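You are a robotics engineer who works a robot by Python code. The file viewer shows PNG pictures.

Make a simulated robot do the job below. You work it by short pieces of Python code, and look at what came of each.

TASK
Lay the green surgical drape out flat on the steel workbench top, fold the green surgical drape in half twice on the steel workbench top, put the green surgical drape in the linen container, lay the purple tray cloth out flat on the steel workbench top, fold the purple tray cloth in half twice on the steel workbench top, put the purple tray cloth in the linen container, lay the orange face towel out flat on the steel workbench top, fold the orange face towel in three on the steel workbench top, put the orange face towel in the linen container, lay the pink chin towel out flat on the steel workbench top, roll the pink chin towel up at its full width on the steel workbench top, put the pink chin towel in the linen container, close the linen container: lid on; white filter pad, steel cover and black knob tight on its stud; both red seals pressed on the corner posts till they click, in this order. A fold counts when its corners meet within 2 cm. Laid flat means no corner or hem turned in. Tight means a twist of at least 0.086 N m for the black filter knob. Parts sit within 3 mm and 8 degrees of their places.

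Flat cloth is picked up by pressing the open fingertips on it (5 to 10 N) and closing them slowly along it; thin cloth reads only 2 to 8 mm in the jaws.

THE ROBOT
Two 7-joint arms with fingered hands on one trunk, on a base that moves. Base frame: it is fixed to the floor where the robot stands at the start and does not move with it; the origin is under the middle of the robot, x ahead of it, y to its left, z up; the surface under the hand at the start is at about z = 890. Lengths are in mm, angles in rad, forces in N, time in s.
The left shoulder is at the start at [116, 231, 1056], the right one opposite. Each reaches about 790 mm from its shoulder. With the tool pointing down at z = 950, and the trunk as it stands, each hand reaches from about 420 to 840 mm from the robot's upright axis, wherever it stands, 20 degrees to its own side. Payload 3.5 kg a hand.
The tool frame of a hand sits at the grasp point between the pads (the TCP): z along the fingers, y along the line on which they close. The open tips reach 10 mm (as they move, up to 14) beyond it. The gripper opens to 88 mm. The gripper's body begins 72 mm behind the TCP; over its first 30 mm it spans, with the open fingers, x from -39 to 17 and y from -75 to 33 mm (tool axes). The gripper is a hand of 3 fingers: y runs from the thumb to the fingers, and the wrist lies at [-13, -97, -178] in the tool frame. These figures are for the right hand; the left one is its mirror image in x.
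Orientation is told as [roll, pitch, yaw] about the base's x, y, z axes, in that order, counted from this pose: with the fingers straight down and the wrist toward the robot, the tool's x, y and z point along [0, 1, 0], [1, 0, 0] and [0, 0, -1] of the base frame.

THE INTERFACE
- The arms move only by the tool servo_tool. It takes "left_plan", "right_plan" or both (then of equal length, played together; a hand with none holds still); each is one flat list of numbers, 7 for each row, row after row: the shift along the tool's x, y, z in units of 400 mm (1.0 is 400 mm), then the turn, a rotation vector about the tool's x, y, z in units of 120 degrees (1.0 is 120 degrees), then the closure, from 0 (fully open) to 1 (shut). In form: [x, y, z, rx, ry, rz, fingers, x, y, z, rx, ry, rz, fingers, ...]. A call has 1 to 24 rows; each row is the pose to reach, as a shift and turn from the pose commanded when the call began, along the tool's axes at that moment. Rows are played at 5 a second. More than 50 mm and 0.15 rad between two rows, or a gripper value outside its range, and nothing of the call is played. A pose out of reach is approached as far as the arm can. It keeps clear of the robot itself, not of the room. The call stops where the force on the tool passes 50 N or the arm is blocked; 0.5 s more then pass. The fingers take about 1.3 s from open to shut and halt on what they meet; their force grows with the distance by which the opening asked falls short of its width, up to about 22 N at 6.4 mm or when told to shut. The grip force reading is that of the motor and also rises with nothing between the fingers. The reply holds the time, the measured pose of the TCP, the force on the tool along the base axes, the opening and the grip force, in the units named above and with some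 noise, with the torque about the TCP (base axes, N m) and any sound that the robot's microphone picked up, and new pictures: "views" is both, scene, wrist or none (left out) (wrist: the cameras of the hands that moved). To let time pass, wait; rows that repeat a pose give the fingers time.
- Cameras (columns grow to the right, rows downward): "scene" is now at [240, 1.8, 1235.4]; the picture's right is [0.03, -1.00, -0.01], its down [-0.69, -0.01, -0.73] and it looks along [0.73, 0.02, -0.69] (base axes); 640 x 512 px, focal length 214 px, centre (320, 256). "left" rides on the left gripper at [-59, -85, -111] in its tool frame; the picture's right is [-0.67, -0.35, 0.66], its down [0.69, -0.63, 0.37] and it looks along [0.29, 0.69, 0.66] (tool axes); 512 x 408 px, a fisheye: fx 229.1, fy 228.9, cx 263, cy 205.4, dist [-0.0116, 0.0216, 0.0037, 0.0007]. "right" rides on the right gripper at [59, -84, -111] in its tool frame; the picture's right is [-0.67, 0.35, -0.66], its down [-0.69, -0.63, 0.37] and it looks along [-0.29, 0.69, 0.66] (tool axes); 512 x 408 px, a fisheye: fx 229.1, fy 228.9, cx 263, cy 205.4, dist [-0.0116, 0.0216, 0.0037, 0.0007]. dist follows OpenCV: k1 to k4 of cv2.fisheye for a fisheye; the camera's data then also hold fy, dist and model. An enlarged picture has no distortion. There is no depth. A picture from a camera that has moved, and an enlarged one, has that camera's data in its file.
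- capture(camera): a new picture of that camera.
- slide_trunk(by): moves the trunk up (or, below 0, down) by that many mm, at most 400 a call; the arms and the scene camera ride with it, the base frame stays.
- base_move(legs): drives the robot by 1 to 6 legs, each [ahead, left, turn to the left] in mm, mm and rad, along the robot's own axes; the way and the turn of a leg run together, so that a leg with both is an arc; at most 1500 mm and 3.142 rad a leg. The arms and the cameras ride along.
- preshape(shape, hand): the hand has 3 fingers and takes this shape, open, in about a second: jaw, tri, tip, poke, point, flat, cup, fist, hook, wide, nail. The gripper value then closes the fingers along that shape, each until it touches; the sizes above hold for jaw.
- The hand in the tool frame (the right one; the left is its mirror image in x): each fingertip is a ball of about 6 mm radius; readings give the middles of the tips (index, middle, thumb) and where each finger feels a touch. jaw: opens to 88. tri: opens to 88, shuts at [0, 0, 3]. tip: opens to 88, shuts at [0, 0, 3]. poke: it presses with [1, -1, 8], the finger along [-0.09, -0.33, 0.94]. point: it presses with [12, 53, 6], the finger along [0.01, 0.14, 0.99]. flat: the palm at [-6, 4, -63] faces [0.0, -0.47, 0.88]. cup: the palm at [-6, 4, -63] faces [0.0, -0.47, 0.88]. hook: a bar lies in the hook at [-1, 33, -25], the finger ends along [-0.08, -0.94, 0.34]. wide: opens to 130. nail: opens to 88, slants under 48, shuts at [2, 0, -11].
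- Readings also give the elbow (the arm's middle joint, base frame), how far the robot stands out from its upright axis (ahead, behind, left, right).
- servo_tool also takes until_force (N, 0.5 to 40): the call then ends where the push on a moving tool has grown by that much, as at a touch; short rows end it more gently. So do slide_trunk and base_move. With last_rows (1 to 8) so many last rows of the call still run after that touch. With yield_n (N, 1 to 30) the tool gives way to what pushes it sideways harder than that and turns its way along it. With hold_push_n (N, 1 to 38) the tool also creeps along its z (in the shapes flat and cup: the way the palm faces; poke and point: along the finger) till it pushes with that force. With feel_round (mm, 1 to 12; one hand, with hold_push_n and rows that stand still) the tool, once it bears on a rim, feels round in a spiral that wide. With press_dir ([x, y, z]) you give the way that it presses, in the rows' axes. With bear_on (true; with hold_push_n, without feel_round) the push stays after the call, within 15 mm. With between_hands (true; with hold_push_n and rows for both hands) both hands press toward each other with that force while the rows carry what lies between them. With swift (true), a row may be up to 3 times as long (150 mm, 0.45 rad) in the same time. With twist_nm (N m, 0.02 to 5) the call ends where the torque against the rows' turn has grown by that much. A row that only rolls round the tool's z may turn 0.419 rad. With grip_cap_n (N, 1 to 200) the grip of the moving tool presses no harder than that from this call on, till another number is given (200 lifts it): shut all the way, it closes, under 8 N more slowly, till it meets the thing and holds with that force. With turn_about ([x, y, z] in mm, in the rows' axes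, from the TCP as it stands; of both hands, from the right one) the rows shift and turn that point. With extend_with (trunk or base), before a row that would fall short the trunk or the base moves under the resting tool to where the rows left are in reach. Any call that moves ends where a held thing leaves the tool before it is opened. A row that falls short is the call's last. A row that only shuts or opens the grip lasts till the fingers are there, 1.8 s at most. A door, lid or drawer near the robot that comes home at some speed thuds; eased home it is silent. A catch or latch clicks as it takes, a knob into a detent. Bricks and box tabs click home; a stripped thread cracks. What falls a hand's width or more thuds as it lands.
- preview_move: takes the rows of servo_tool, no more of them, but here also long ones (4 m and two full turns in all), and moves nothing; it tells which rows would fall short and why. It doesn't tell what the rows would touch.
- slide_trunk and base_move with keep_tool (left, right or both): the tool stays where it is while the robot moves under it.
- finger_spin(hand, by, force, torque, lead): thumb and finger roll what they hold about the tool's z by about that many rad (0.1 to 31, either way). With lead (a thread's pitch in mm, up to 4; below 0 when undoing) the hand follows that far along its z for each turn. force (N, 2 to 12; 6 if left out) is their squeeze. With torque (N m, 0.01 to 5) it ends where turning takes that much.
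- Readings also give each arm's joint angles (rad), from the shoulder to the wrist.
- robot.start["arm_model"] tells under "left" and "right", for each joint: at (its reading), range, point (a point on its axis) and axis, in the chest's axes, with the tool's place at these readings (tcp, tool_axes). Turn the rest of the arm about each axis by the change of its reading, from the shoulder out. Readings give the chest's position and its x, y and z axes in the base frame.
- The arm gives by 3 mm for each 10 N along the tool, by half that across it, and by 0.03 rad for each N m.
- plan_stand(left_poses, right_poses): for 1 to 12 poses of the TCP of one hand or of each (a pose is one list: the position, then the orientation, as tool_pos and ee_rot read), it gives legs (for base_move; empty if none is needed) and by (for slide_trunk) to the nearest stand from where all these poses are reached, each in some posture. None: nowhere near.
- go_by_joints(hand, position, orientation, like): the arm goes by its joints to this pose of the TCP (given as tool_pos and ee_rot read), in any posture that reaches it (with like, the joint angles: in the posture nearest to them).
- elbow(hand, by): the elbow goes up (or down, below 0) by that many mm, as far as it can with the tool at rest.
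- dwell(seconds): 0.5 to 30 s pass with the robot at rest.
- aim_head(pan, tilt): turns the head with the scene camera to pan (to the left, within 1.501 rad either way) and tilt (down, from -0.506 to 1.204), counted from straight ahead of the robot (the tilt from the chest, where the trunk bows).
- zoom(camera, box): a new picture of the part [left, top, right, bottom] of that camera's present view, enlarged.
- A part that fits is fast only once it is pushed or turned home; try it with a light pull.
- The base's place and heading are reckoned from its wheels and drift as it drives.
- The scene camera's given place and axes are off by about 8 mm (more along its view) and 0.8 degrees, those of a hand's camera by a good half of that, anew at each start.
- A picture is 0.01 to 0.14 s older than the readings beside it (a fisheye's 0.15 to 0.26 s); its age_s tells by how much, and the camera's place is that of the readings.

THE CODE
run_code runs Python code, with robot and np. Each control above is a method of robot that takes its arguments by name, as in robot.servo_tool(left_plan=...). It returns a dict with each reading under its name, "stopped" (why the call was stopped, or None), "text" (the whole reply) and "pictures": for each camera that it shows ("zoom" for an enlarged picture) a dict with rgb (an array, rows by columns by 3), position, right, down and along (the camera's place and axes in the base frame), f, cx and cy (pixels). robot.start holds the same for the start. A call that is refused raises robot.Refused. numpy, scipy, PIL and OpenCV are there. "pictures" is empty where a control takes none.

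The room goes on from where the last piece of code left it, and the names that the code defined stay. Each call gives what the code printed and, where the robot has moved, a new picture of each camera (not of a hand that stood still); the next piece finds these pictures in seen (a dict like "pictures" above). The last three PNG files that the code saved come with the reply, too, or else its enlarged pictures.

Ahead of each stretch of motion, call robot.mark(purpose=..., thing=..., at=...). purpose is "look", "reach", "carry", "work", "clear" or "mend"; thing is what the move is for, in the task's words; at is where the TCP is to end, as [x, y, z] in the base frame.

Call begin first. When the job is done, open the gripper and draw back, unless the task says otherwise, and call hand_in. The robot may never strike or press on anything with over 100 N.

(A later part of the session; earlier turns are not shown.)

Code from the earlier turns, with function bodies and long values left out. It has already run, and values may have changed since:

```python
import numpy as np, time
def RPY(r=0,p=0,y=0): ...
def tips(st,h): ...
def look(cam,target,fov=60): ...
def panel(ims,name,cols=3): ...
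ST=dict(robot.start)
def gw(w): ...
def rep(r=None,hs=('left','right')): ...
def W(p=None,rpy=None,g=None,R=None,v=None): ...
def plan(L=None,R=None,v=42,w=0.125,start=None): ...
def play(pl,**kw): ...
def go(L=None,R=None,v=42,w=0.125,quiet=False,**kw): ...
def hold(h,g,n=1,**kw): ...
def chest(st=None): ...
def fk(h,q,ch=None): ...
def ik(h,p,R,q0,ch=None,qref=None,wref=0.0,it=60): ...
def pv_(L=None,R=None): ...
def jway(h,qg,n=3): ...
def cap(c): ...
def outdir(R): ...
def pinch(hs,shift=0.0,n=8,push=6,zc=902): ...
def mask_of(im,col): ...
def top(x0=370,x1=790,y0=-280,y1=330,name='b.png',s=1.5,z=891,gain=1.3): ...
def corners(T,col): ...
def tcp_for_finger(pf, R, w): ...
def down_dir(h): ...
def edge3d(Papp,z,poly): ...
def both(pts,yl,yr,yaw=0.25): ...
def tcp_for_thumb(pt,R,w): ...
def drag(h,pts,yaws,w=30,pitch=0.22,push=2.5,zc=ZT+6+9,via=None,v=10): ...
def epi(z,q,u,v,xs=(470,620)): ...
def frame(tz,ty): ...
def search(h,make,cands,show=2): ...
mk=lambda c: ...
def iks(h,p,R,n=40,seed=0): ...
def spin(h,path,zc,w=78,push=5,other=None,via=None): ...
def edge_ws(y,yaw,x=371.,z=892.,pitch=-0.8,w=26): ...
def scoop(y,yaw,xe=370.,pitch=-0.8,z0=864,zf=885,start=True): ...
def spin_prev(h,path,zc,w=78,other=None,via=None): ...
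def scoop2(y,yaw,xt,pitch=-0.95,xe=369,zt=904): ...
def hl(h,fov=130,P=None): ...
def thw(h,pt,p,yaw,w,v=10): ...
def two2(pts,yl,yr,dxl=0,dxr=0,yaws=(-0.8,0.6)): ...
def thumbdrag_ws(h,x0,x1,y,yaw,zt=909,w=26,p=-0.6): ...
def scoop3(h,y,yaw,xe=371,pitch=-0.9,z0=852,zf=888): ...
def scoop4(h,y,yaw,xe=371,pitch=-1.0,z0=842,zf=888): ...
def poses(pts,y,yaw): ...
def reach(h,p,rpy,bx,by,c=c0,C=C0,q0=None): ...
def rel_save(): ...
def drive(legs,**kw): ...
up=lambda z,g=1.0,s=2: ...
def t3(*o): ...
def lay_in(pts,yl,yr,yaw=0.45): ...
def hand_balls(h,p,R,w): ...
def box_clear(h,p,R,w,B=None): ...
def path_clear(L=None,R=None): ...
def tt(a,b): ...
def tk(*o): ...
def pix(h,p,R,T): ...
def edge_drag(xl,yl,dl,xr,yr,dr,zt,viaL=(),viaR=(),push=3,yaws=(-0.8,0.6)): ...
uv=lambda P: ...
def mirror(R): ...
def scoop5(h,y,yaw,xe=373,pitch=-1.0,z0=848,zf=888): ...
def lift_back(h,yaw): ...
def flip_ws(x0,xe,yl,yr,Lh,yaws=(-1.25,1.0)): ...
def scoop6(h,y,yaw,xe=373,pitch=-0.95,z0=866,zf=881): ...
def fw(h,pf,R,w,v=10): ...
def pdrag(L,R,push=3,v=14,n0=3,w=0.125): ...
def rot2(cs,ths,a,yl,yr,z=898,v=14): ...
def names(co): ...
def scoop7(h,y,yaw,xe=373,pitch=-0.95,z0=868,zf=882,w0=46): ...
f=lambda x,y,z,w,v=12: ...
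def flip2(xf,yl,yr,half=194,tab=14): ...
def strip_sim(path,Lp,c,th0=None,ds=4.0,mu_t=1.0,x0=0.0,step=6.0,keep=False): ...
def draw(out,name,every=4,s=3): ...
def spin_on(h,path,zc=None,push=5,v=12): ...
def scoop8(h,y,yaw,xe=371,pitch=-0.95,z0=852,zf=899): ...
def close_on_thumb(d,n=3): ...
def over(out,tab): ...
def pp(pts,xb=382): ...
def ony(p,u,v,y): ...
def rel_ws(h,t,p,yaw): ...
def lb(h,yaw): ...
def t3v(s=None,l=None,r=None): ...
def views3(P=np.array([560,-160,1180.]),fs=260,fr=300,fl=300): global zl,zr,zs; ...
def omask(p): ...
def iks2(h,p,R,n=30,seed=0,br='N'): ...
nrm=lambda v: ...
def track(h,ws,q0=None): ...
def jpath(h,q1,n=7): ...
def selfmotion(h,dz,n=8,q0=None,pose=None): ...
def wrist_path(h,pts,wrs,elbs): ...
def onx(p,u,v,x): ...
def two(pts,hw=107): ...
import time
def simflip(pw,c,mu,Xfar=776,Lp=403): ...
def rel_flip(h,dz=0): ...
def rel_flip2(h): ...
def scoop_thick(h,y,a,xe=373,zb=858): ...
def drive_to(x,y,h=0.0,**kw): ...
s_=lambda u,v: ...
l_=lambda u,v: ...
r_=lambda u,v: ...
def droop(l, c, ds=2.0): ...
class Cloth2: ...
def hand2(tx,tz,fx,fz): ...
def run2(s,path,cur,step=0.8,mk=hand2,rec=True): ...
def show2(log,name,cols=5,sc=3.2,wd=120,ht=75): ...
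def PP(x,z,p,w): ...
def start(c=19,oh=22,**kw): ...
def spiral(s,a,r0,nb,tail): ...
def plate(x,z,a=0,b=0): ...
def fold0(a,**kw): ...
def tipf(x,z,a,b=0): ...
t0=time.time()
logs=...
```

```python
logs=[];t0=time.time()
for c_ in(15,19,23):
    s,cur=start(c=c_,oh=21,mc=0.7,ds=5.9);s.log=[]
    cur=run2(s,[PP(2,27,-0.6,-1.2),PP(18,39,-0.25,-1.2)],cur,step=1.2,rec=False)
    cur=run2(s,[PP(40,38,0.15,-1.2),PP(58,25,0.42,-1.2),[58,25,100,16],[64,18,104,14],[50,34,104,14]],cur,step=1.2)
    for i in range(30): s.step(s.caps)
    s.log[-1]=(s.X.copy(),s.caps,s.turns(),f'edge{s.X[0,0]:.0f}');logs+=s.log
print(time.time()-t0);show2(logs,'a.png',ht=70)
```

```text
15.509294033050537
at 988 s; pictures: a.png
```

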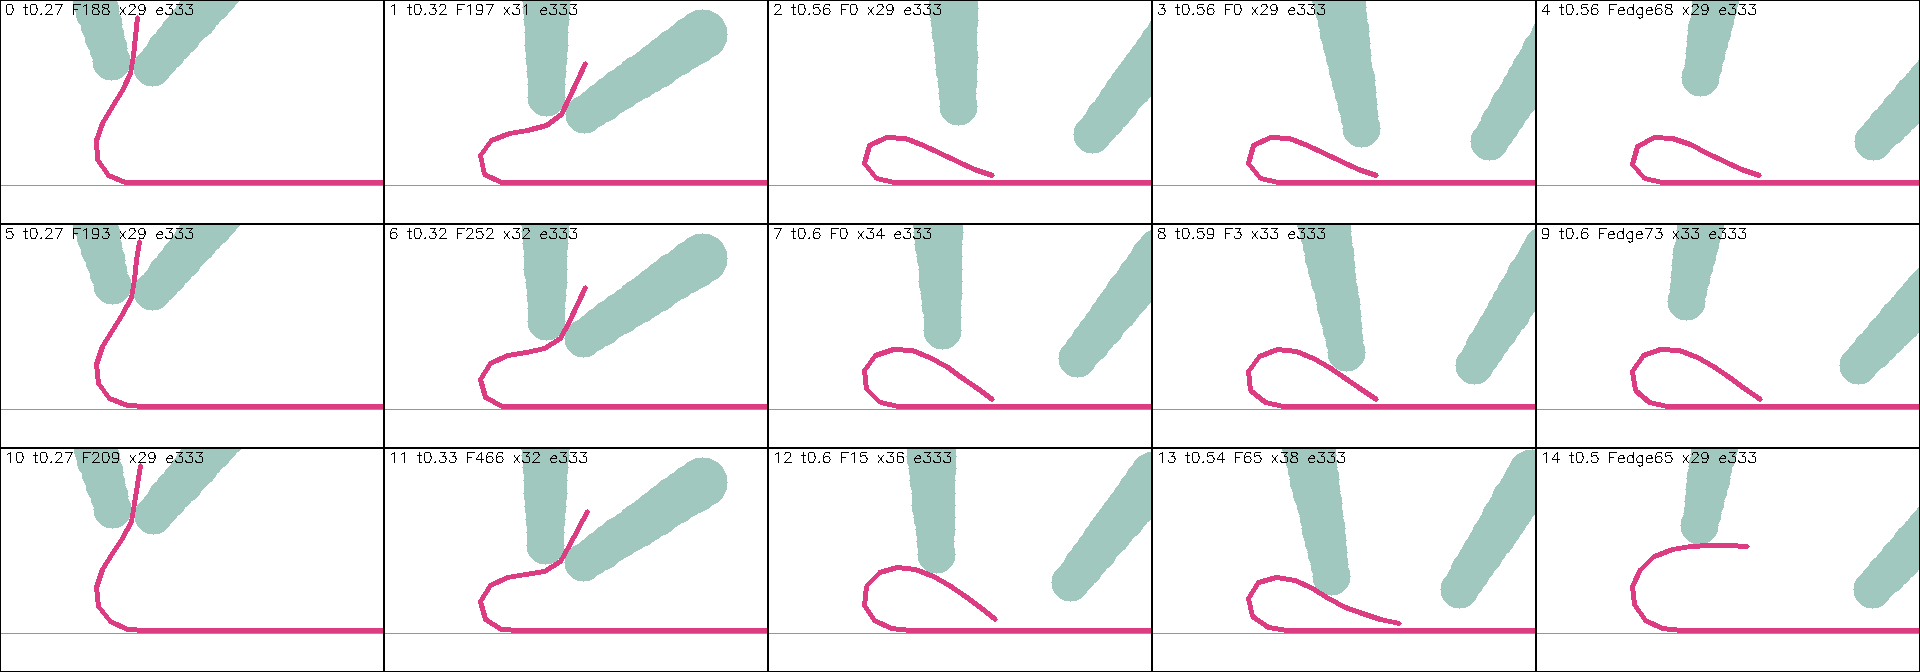

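```python
TW=dict(o=np.array([381.,-331.]),a=-0.045,hw=62)   # u=0 at the table edge on the towel's centre line
def tw(u,v,z):
    c,s=np.cos(TW['a']),np.sin(TW['a']);return np.array([TW['o'][0]+c*u-s*v,TW['o'][1]+s*u+c*v,889+z])
def h2(h,q,tau=0.3,yaw=0.0,v=10,shut=False,hw=None):
    """pose from thumb ball (u,z) and finger balls (u,z) in the towel's frame"""
    s=1 if h=='left' else -1;tu,tz,fu,fz=q;d=np.hypot(fu-tu,fz-tz);p=-np.arctan2(fz-tz,fu-tu);Rm=RPY(-s*tau,p,TW['a']-s*yaw)
    return W(tw((tu+fu)/2,s*(hw or TW['hw']),(tz+fz)/2)-Rm@[0,-0.25,2.7],R=Rm,g=1.0 if shut else gw(d-12.5),v=v)
def both(qs,**kw): return [h2('left',q,**kw) for q in qs],[h2('right',q,**kw) for q in qs]
def seq(items):
    L=[];R=[]
    for q,kw in items: L.append(h2('left',q,**kw));R.append(h2('right',q,**kw))
    return L,R
FL=[(PP(-5,12,-0.95,0),dict(tau=.12,yaw=.4,shut=True)),(PP(2,27,-0.6,0),dict(tau=.2,yaw=.3,shut=True)),(PP(18,40,-0.25,0),dict(tau=.28,yaw=.15,shut=True)),(PP(42,39,0.15,0),dict(yaw=.05,shut=True)),(PP(62,26,0.42,0),dict(shut=True)),([62,26,104,18],{}),([30,10,90,11],{}),([50,17,90,11],{}),([70,29,140,16],{})]
L,R=seq(FL)
print(pv_(L,R))
for h,x in(('left',L),('right',R)):
    t=track(h,x)
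    for a in t[::3]+[t[-1]]: print(h,a)
```

```text
(True, 32, 'every row is in reach')
left ([-0.06, 0.81, -0.61, 2.19, -0.28, -0.38, 1.07], np.float64(0.0), [19.0, 120.0, 1029.0])
left ([-0.12, 0.58, -0.61, 2.08, -0.47, -0.25, 1.0], np.float64(0.0), [-3.0, 64.0, 989.0])
left ([-0.18, 0.4, -0.57, 1.98, -0.63, -0.09, 0.94], np.float64(0.0), [-24.0, 15.0, 969.0])
left ([-0.23, 0.28, -0.51, 1.92, -0.67, 0.06, 0.83], np.float64(0.0), [-39.0, -17.0, 962.0])
left ([0.04, 0.52, -0.7, 2.15, -0.01, -0.75, 1.0], np.float64(0.0), [44.0, 46.0, 979.0])
left ([0.23, 0.44, -0.63, 2.16, 0.52, -1.36, 1.16], np.float64(0.0), [106.0, 21.0, 979.0])
left ([0.53, 0.47, -0.65, 1.96, 1.02, -1.72, 1.5], np.float64(0.0), [192.0, 18.0, 1019.0])
left ([0.8, 0.56, -0.84, 1.69, 1.33, -1.63, 1.61], np.float64(0.0), [254.0, 24.0, 1079.0])
left ([0.67, 0.59, -0.87, 1.84, 0.92, -1.45, 1.6], np.float64(0.0), [225.0, 38.0, 1056.0])
left ([0.67, 0.55, -0.82, 1.8, 1.0, -1.51, 1.57], np.float64(0.0), [225.0, 30.0, 1051.0])
left ([0.77, 0.55, -0.84, 1.68, 1.08, -1.47, 1.52], np.float64(0.0), [248.0, 22.0, 1071.0])
left ([0.79, 0.55, -0.85, 1.66, 1.1, -1.45, 1.52], np.float64(0.0), [252.0, 21.0, 1075.0])
right ([-0.09, 0.75, -0.55, 2.2, -0.1, -0.37, 0.85], np.float64(0.0), [8.0, -763.0, 1020.0])
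right ([-0.18, 0.51, -0.56, 2.09, -0.33, -0.24, 0.79], np.float64(0.0), [-23.0, -701.0, 983.0])
right ([-0.25, 0.32, -0.53, 2.0, -0.53, -0.08, 0.75], np.float64(0.0), [-48.0, -646.0, 966.0])
right ([-0.29, 0.22, -0.5, 1.97, -0.56, -0.02, 0.7], np.float64(0.0), [-60.0, -618.0, 963.0])
right ([-0.05, 0.41, -0.64, 2.18, -0.01, -0.83, 0.94], np.float64(0.0), [14.0, -672.0, 966.0])
right ([0.16, 0.35, -0.58, 2.18, 0.47, -1.45, 1.19], np.float64(0.0), [86.0, -654.0, 967.0])
right ([0.47, 0.43, -0.6, 2.0, 0.99, -1.82, 1.57], np.float64(0.0), [177.0, -666.0, 1007.0])
right ([0.74, 0.58, -0.8, 1.75, 1.29, -1.68, 1.7], np.float64(0.0), [240.0, -687.0, 1068.0])
right ([0.61, 0.58, -0.82, 1.89, 0.87, -1.53, 1.69], np.float64(0.0), [208.0, -696.0, 1044.0])
right ([0.6, 0.54, -0.75, 1.85, 0.96, -1.59, 1.64], np.float64(0.0), [207.0, -685.0, 1037.0])
right ([0.7, 0.55, -0.77, 1.74, 1.04, -1.55, 1.6], np.float64(0.0), [232.0, -682.0, 1057.0])
right ([0.72, 0.56, -0.79, 1.72, 1.05, -1.53, 1.6], np.float64(0.0), [236.0, -682.0, 1062.0])
at 988 s; pictures: scene
```

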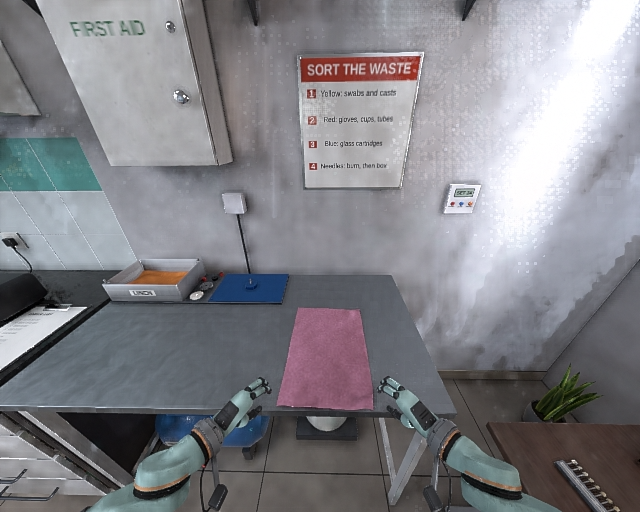

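```python
robot.mark(purpose='work',thing='pink chin towel',at=[416,-386,911])
ok=edge_drag(436,-270,31,433,-394,29,897.3,yaws=(-0.6,0.55))
print(tips(ST,'left')[2],tips(ST,'right')[2])
T=top(330,780,-540,-130,name='b.png',s=2);corners(T,'pink')
```

```text
left joints allow a turn about the tool's z of: [3.316, -1.047] | right joints allow a turn about the tool's z of: [0.698, -3.316] | stops so far: 2
left [417.8, -275.8, 911.3] [0.0, -0.607, -0.602] F [1.1, 0.6, 5.2] w 26.2 gf 0.0 elb [115.0, 71.0, 1010.0] q [0.26, 0.65, -0.86, 2.03, -0.07, -0.65, 1.05] 
right [416.9, -387.2, 911.0] [-0.001, -0.603, 0.552] F [0.6, -0.9, 5.0] w 28.3 gf 0.2 elb [81.0, -709.0, 990.0] q [0.15, 0.56, -0.74, 2.05, 0.01, -0.67, 0.84] 
[ 406.  -267.4  899.2] [ 403.4 -395.6  898. ]
{'NL': [359.0, -218.0], 'NR': [357.0, -443.0], 'FL': [716.0, -222.0], 'FR': [712.0, -461.0]} area 75076
at 992 s; pictures: scene, right, left, b.png
```

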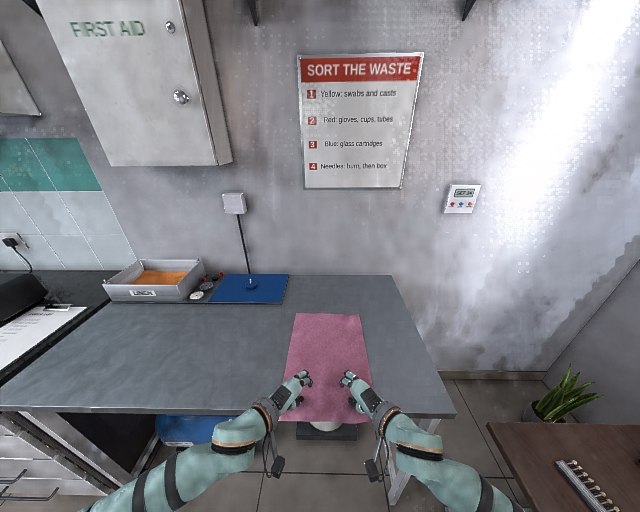

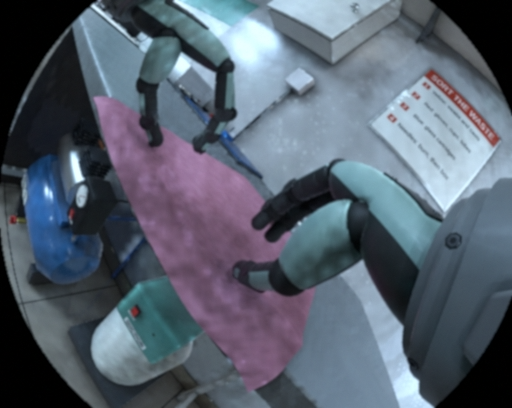

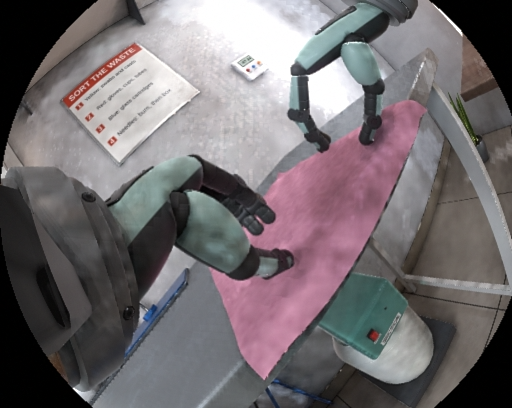

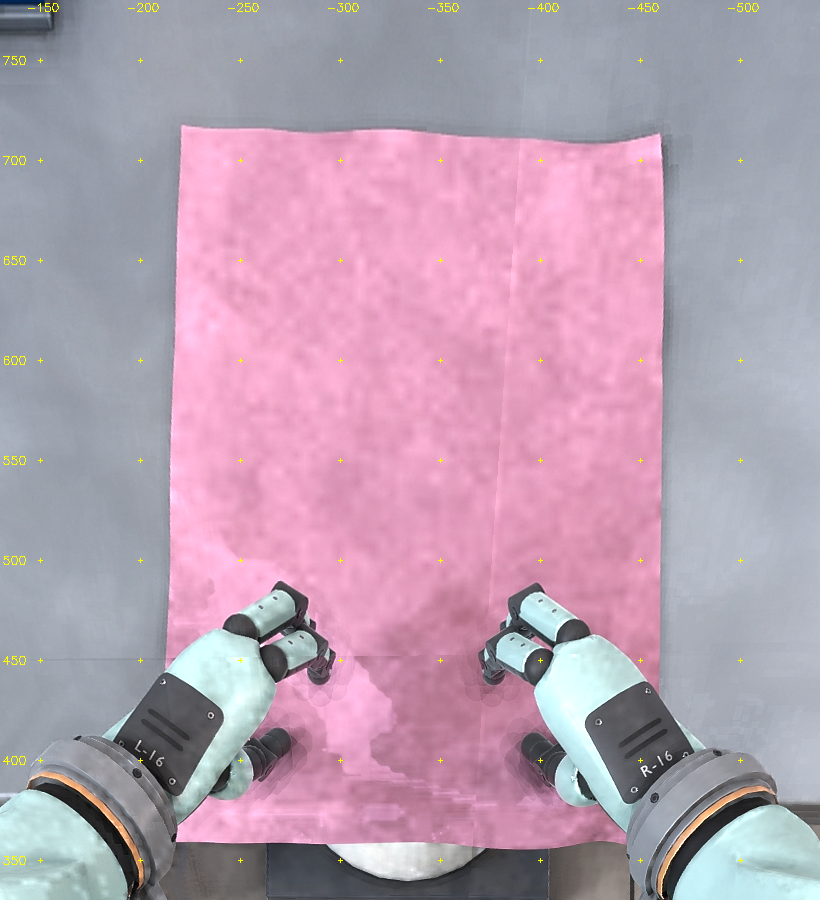

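```python
TW.update(o=np.array([381.,-333.]),a=-0.023)
def sc_seq(du):
    k1=dict(tau=.1,yaw=.42)
    return [([-18,34,12,72],dict(tau=.05,yaw=.5,v=26)),([-46,8,-10,52],dict(v=26,**k1)),([-42,-28,-3,26],dict(v=20,**k1)),([-9+du,-30,31+du,25],dict(v=12,**k1)),([-9+du,-8,18+du,29],dict(v=12,**k1)),([-8.5+du,7,12.5+du,36.5],dict(v=10,**k1))]
L=[thw('left',tips(ST,'left')[2]+[-3,0,20],-0.65,-0.58,30,16)]+seq(sc_seq(-1.5))[0]
R=[thw('right',tips(ST,'right')[2]+[-3,0,20],-0.65,0.53,30,16)]+seq(sc_seq(-1))[1]
print(pv_(L,R))
robot.mark(purpose='reach',thing='pink chin towel',at=[float(v) for v in R[-1]['p']])
r=go(L,R)
print(tips(ST,'left'),tips(ST,'right'))
zl=hl('left',130);zr=hl('right',130);zs=look('scene',[380,-333,900],140)
panel([up(zl,0.8,1.2),up(zr,0.8,1.2),up(zs,0.9,1.2)],'a.png',2)
```

```text
(True, 13, 'every row is in reach')
left joints allow a turn about the tool's z of: [3.316, -0.349] | right joints allow a turn about the tool's z of: [0.349, -3.316] | stops so far: 2
left [379.8, -271.7, 912.3] [-0.097, -0.943, -0.448] F [-0.2, 0.6, 0.5] w 27.0 gf 0.1 elb [-36.0, -21.0, 967.0] q [-0.23, 0.28, -0.52, 1.96, -0.81, 0.02, 0.97] 
right [376.7, -397.0, 912.7] [0.094, -0.952, 0.4] F [-0.2, 0.3, 0.0] w 28.2 gf 7.0 elb [-54.0, -626.0, 966.0] q [-0.28, 0.24, -0.49, 1.97, -0.58, 0.03, 0.69] 
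[[ 388.9 -281.9  925.3]
 [ 396.5 -269.8  925.8]
 [ 371.  -267.2  895.2]] [[ 387.8 -385.9  927.1]
 [ 393.9 -399.7  926.6]
 [ 367.7 -400.3  894.2]]
at 996 s; pictures: scene, right, left, a.png
```

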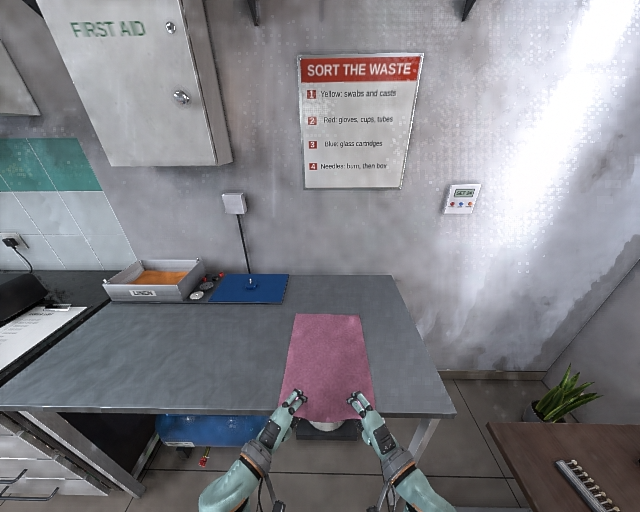

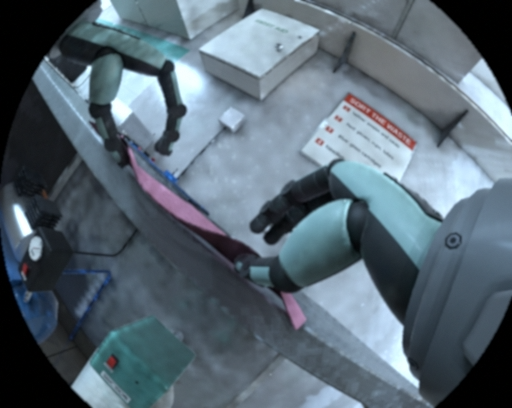

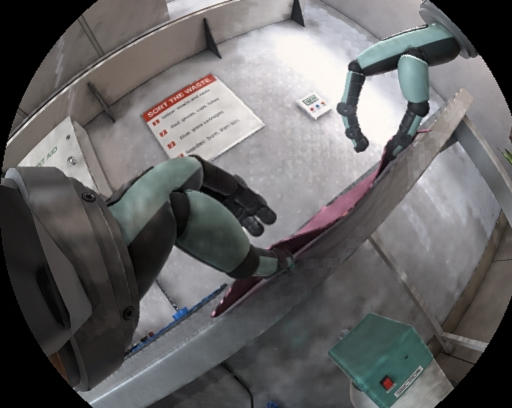

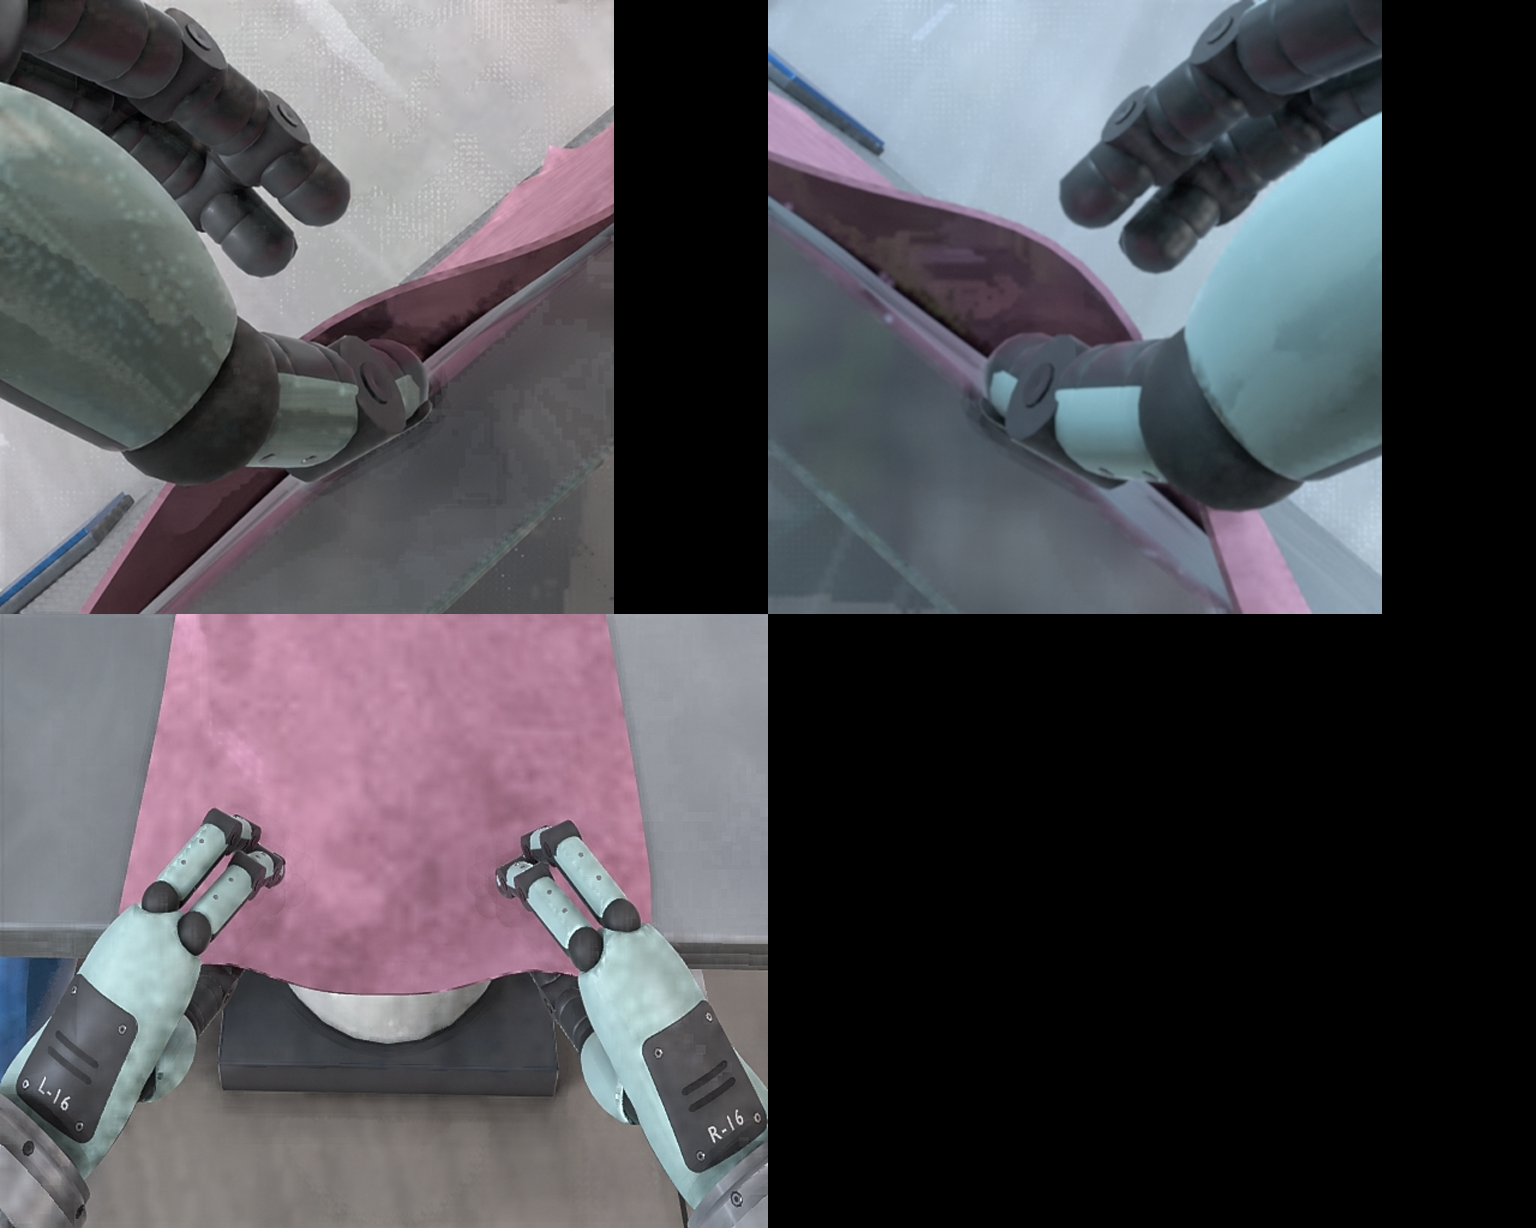

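```python
TW['hw']=64
k1=dict(tau=.1,yaw=.42)
L=[h2('left',[-10,7,6,29.5],v=6,hw=63,**k1),h2('left',PP(-5.5,13,-0.95,0),shut=True,v=6,**k1)]
R=[h2('right',[-9.5,7,6.5,29.5],v=6,hw=63,**k1),h2('right',PP(-5,13,-0.95,0),shut=True,v=6,**k1)]
pl=plan(L,R)
for h in pl: pl[h]+=[pl[h][-1]]*4
r=play(pl);rep(r)
print(tips(ST,'left'),tips(ST,'right'))
zl=hl('left',130);zr=hl('right',130);zs=look('scene',[380,-333,900],140)
panel([up(zl,0.8,1.2),up(zr,0.8,1.2),up(zs,0.9,1.2)],'a.png',2)
T=top(330,780,-540,-130,name='b.png',s=1.5);corners(T,'pink')
```

```text
left joints allow a turn about the tool's z of: [3.316, -0.349] | right joints allow a turn about the tool's z of: [0.349, -3.491] | stops so far: 2
left [373.1, -269.5, 904.3] [-0.1, -0.945, -0.448] F [-0.3, -0.2, 0.2] w 0.0 gf 13.2 elb [-46.0, -28.0, 965.0] q [-0.26, 0.25, -0.5, 1.94, -0.84, 0.08, 0.94] 
right [371.4, -398.2, 903.9] [0.096, -0.952, 0.4] F [0.1, 0.0, 0.3] w 0.1 gf 11.6 elb [-59.0, -624.0, 965.0] q [-0.3, 0.23, -0.48, 1.95, -0.6, 0.08, 0.67] 
[[ 373.4 -276.1  903.5]
 [ 381.2 -263.9  902.6]
 [ 371.5 -268.6  894.5]] [[ 373.4 -391.3  905. ]
 [ 381.1 -404.3  903.2]
 [ 369.2 -398.4  894.3]]
{'NL': [378.0, -213.0], 'NR': [375.0, -454.0], 'FL': [712.0, -222.0], 'FR': [708.0, -460.0]} area 81004
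at 999 s; pictures: scene, right, left, a.png, b.png
```

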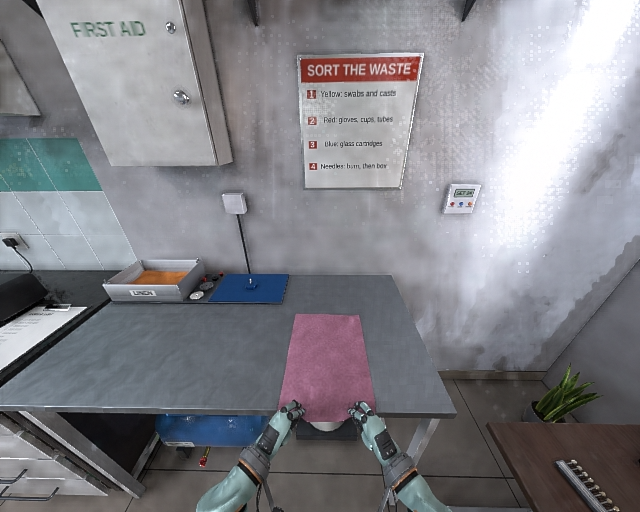

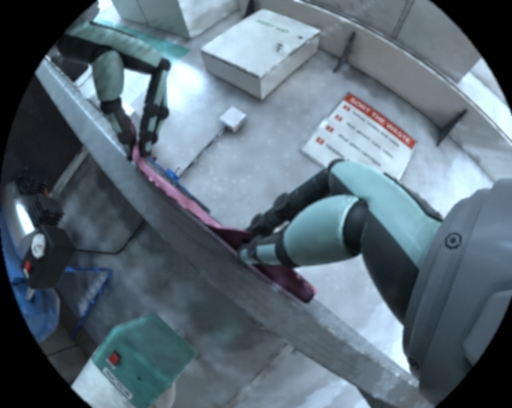

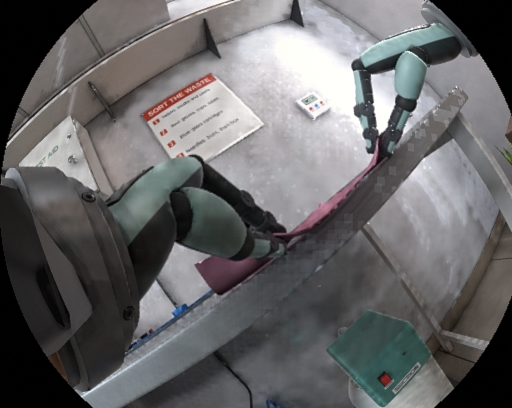

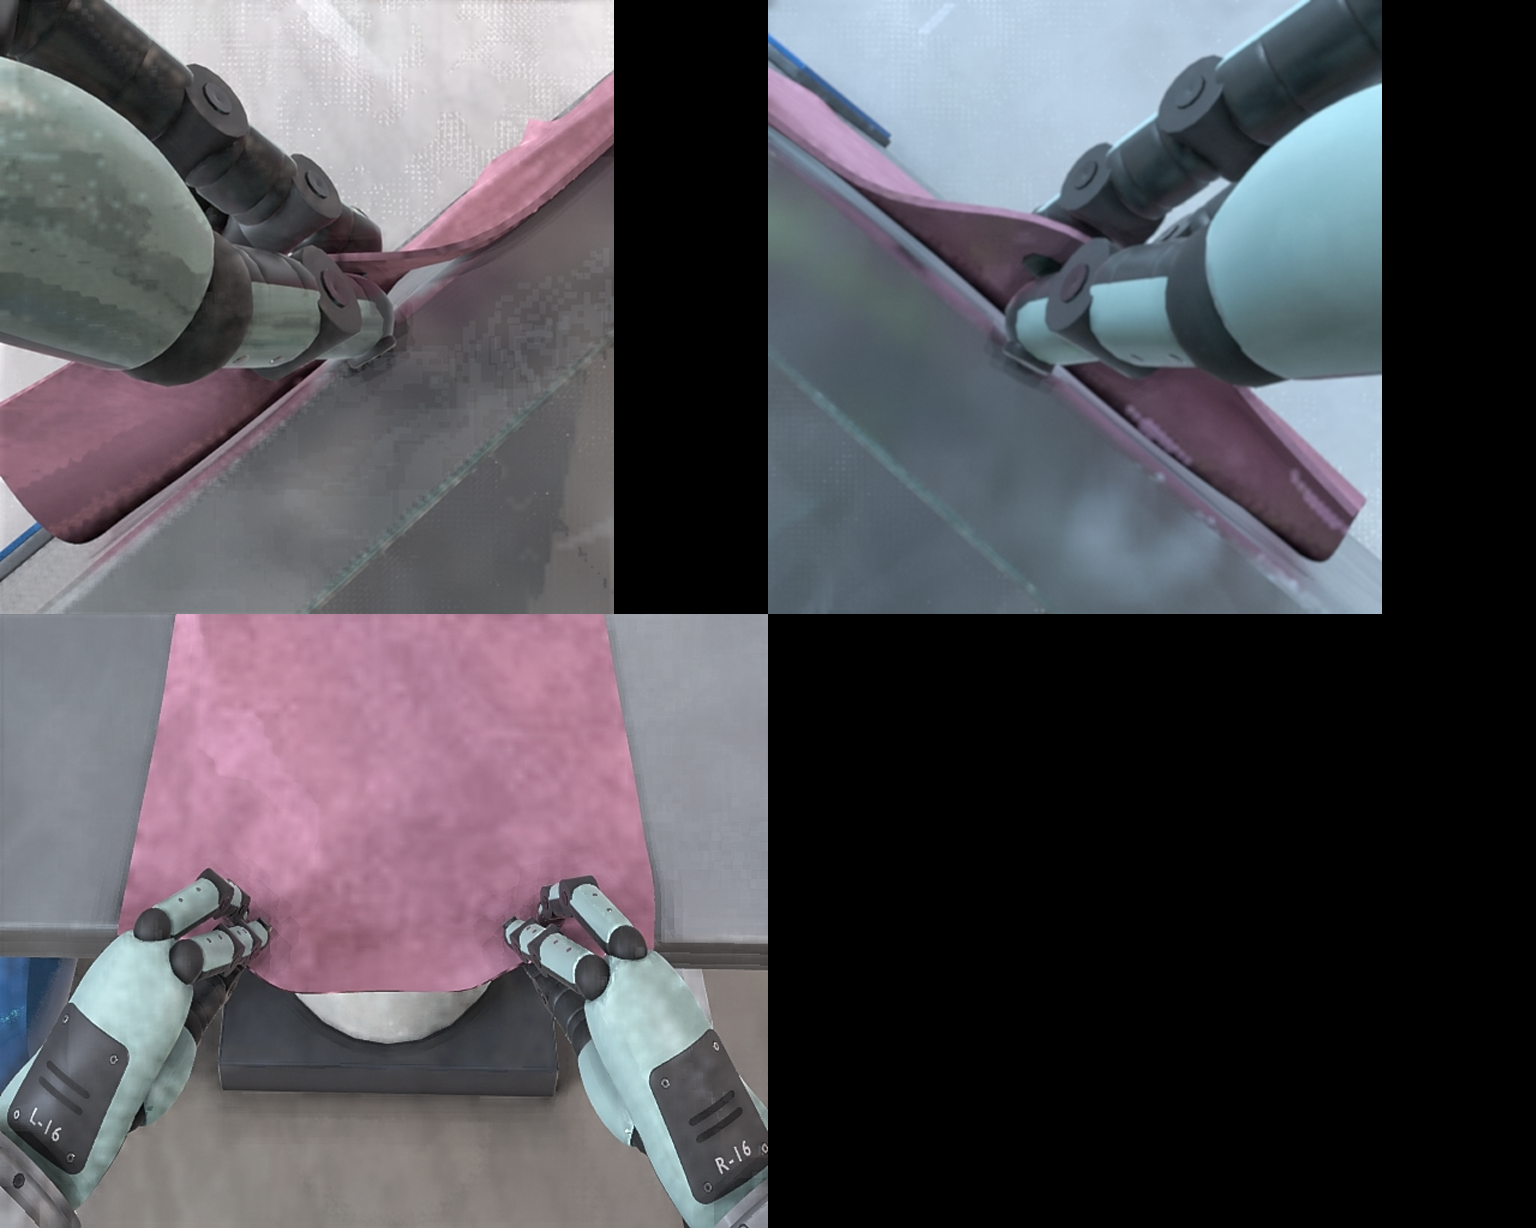

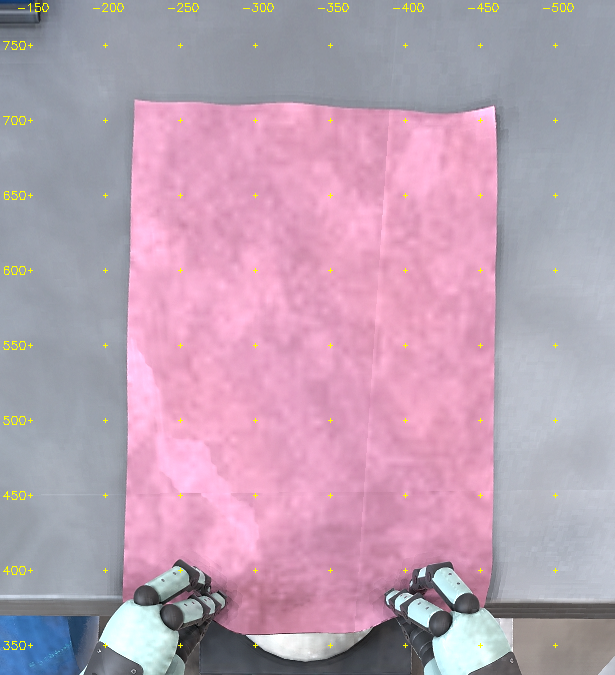

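```python
FL=[(PP(-1,27,-0.6,0),dict(tau=.19,yaw=.32,shut=True,v=12)),(PP(13,40,-0.25,0),dict(tau=.27,yaw=.18,shut=True,v=12)),(PP(37,39,0.15,0),dict(yaw=.06,shut=True,v=12)),(PP(57,26,0.42,0),dict(shut=True,v=12))]
L,R=seq(FL);print(pv_(L,R))
robot.mark(purpose='work',thing='pink chin towel',at=[float(v) for v in R[-1]['p']])
r=go(L,R)
def rollview(u=50,z=12,fov=170,x0=360,x1=560,s=3,zz=891):
    global zl,zr,T
    zl=look('left',tw(u,0,z),fov+60);zr=look('right',tw(u,0,z),fov+60)
    panel([up(zl,0.8,1.7),up(zr,0.8,1.7)],'a.png',2);T=top(x0,x1,-490,-180,name='b.png',s=s,z=zz)
rollview()
```

```text
(True, 13, 'every row is in reach')
left joints allow a turn about the tool's z of: [2.269, -0.873] | right joints allow a turn about the tool's z of: [0.524, -2.443] | stops so far: 2
left [439.6, -270.7, 916.9] [-0.302, 0.426, -0.024] F [0.1, -0.6, -0.1] w 0.0 gf 12.5 elb [220.0, -17.0, 1025.0] q [0.61, 0.35, -0.55, 1.72, 1.29, -1.98, 1.59] 
right [435.8, -398.2, 918.7] [0.305, 0.421, -0.019] F [0.4, 0.6, -0.3] w 0.1 gf 13.2 elb [190.0, -608.0, 997.0] q [0.51, 0.22, -0.38, 1.77, 1.22, -2.14, 1.55]
at 1002 s; pictures: scene, right, left, a.png, b.png
```

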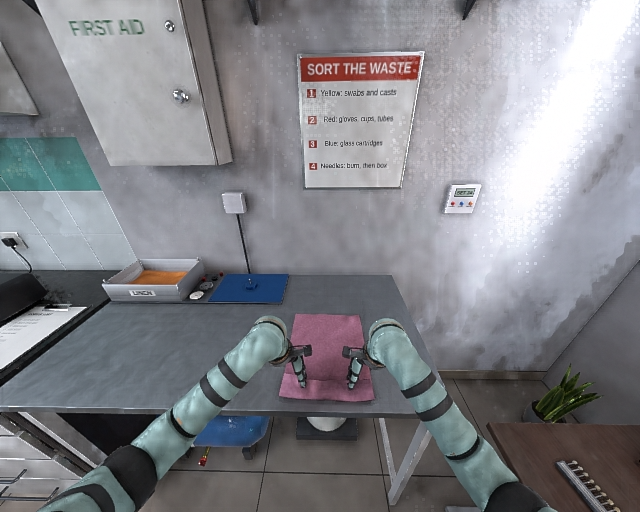

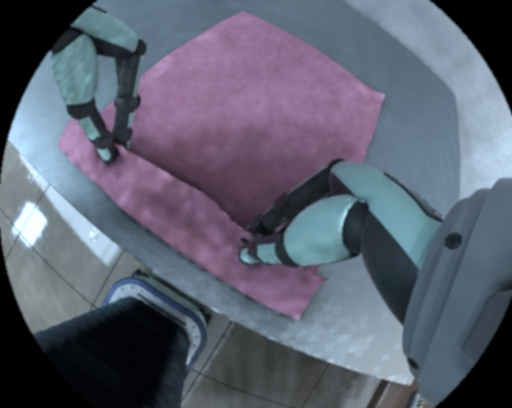

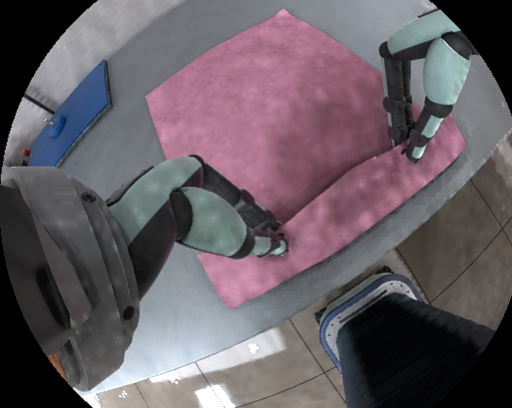

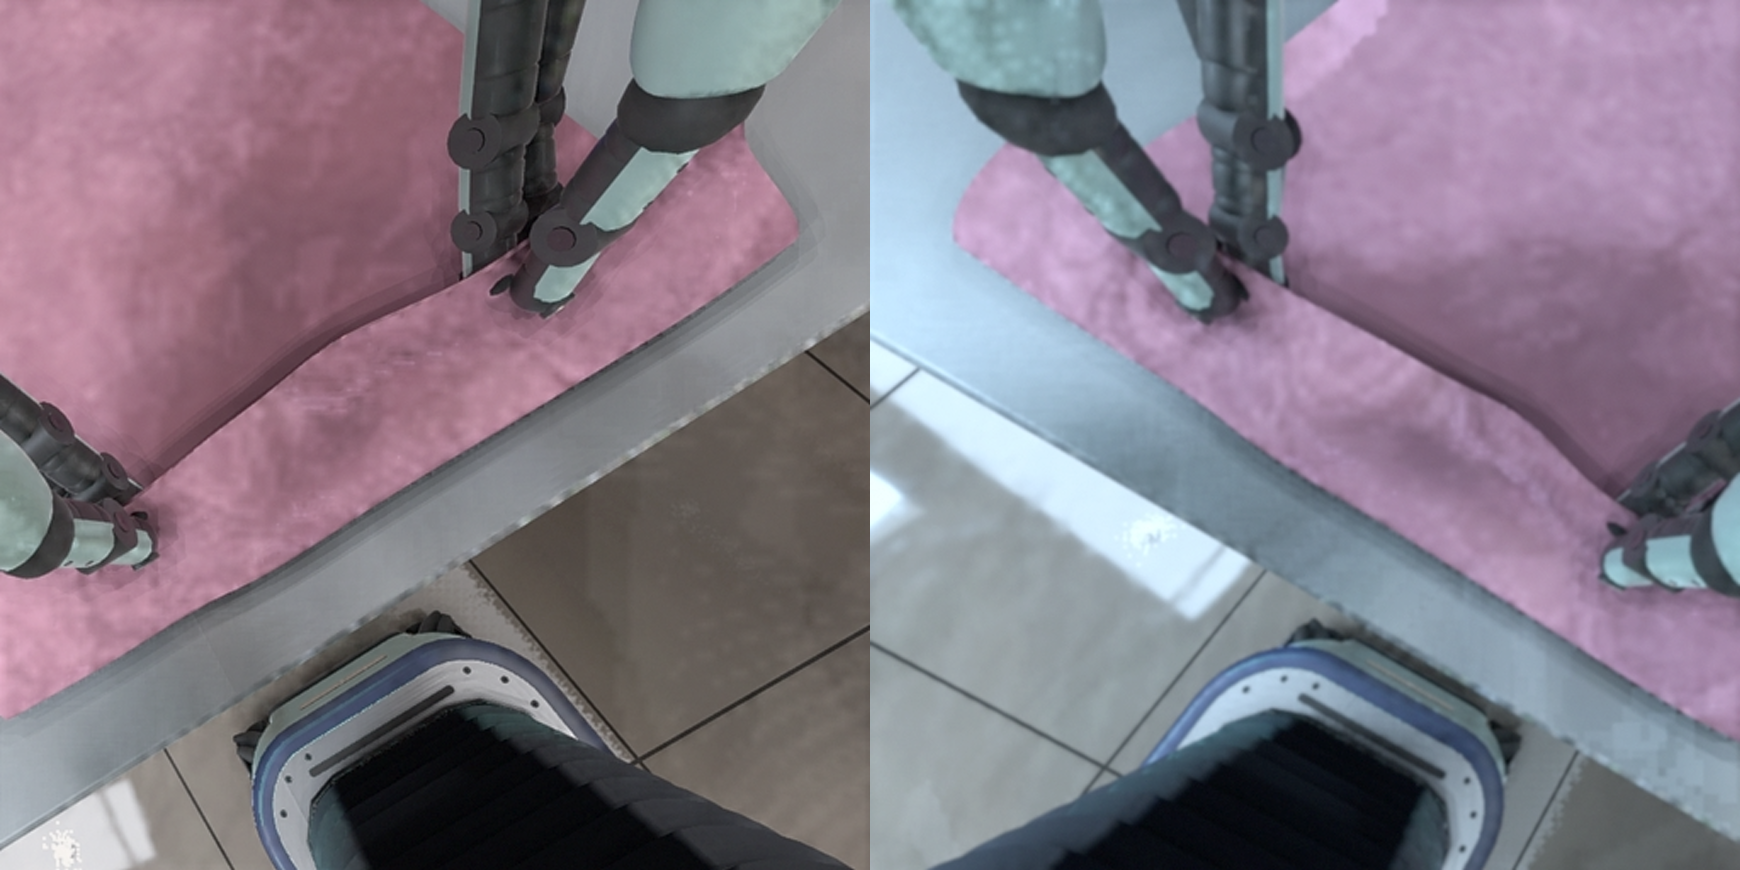

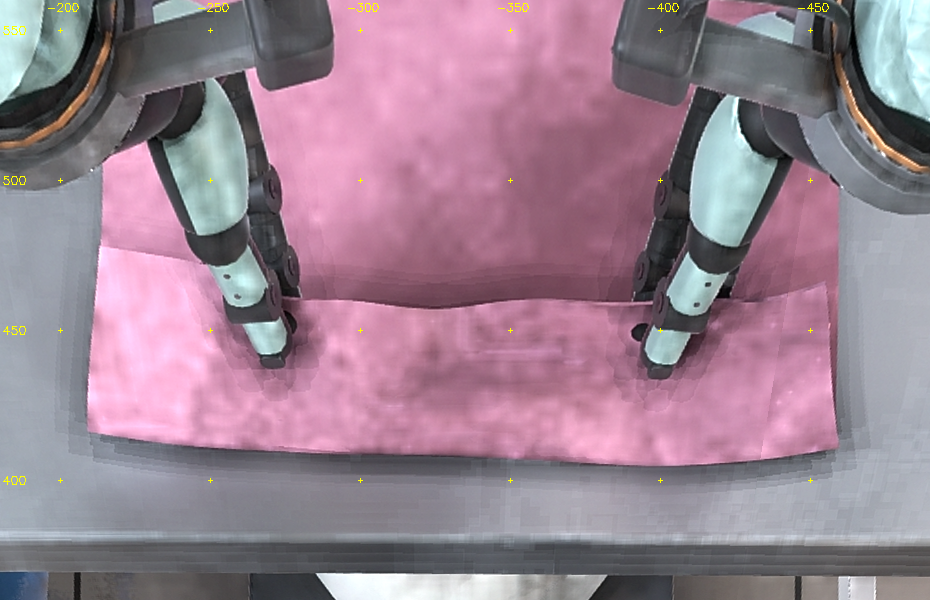

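```python
L,R=seq([([53,27,76,17],dict(v=6)),([57,24,100,18],dict(v=8))]);print(pv_(L,R))
r=go(L,R)
print(tips(ST,'left'),tips(ST,'right'))
rollview()
```

```text
(True, 5, 'every row is in reach')
left joints allow a turn about the tool's z of: [5.061, -1.047] | right joints allow a turn about the tool's z of: [0.873, -5.061] | stops so far: 2
left [461.6, -271.7, 911.7] [-0.304, 0.142, -0.023] F [-0.5, 0.5, -0.2] w 30.5 gf 0.1 elb [195.0, -10.0, 1010.0] q [0.52, 0.38, -0.59, 1.82, 0.92, -1.68, 1.44] 
right [458.7, -399.3, 912.4] [0.301, 0.136, -0.015] F [0.2, -0.4, 0.6] w 27.2 gf 0.0 elb [170.0, -626.0, 990.0] q [0.43, 0.27, -0.45, 1.85, 0.86, -1.77, 1.35] 
[[ 481.9 -277.8  907.5]
 [ 481.5 -264.8  903.9]
 [ 439.3 -271.6  912.6]] [[ 479.3 -393.6  906.8]
 [ 478.  -407.4  903.5]
 [ 438.  -398.4  913.1]]
at 1004 s; pictures: scene, right, left, a.png, b.png
```

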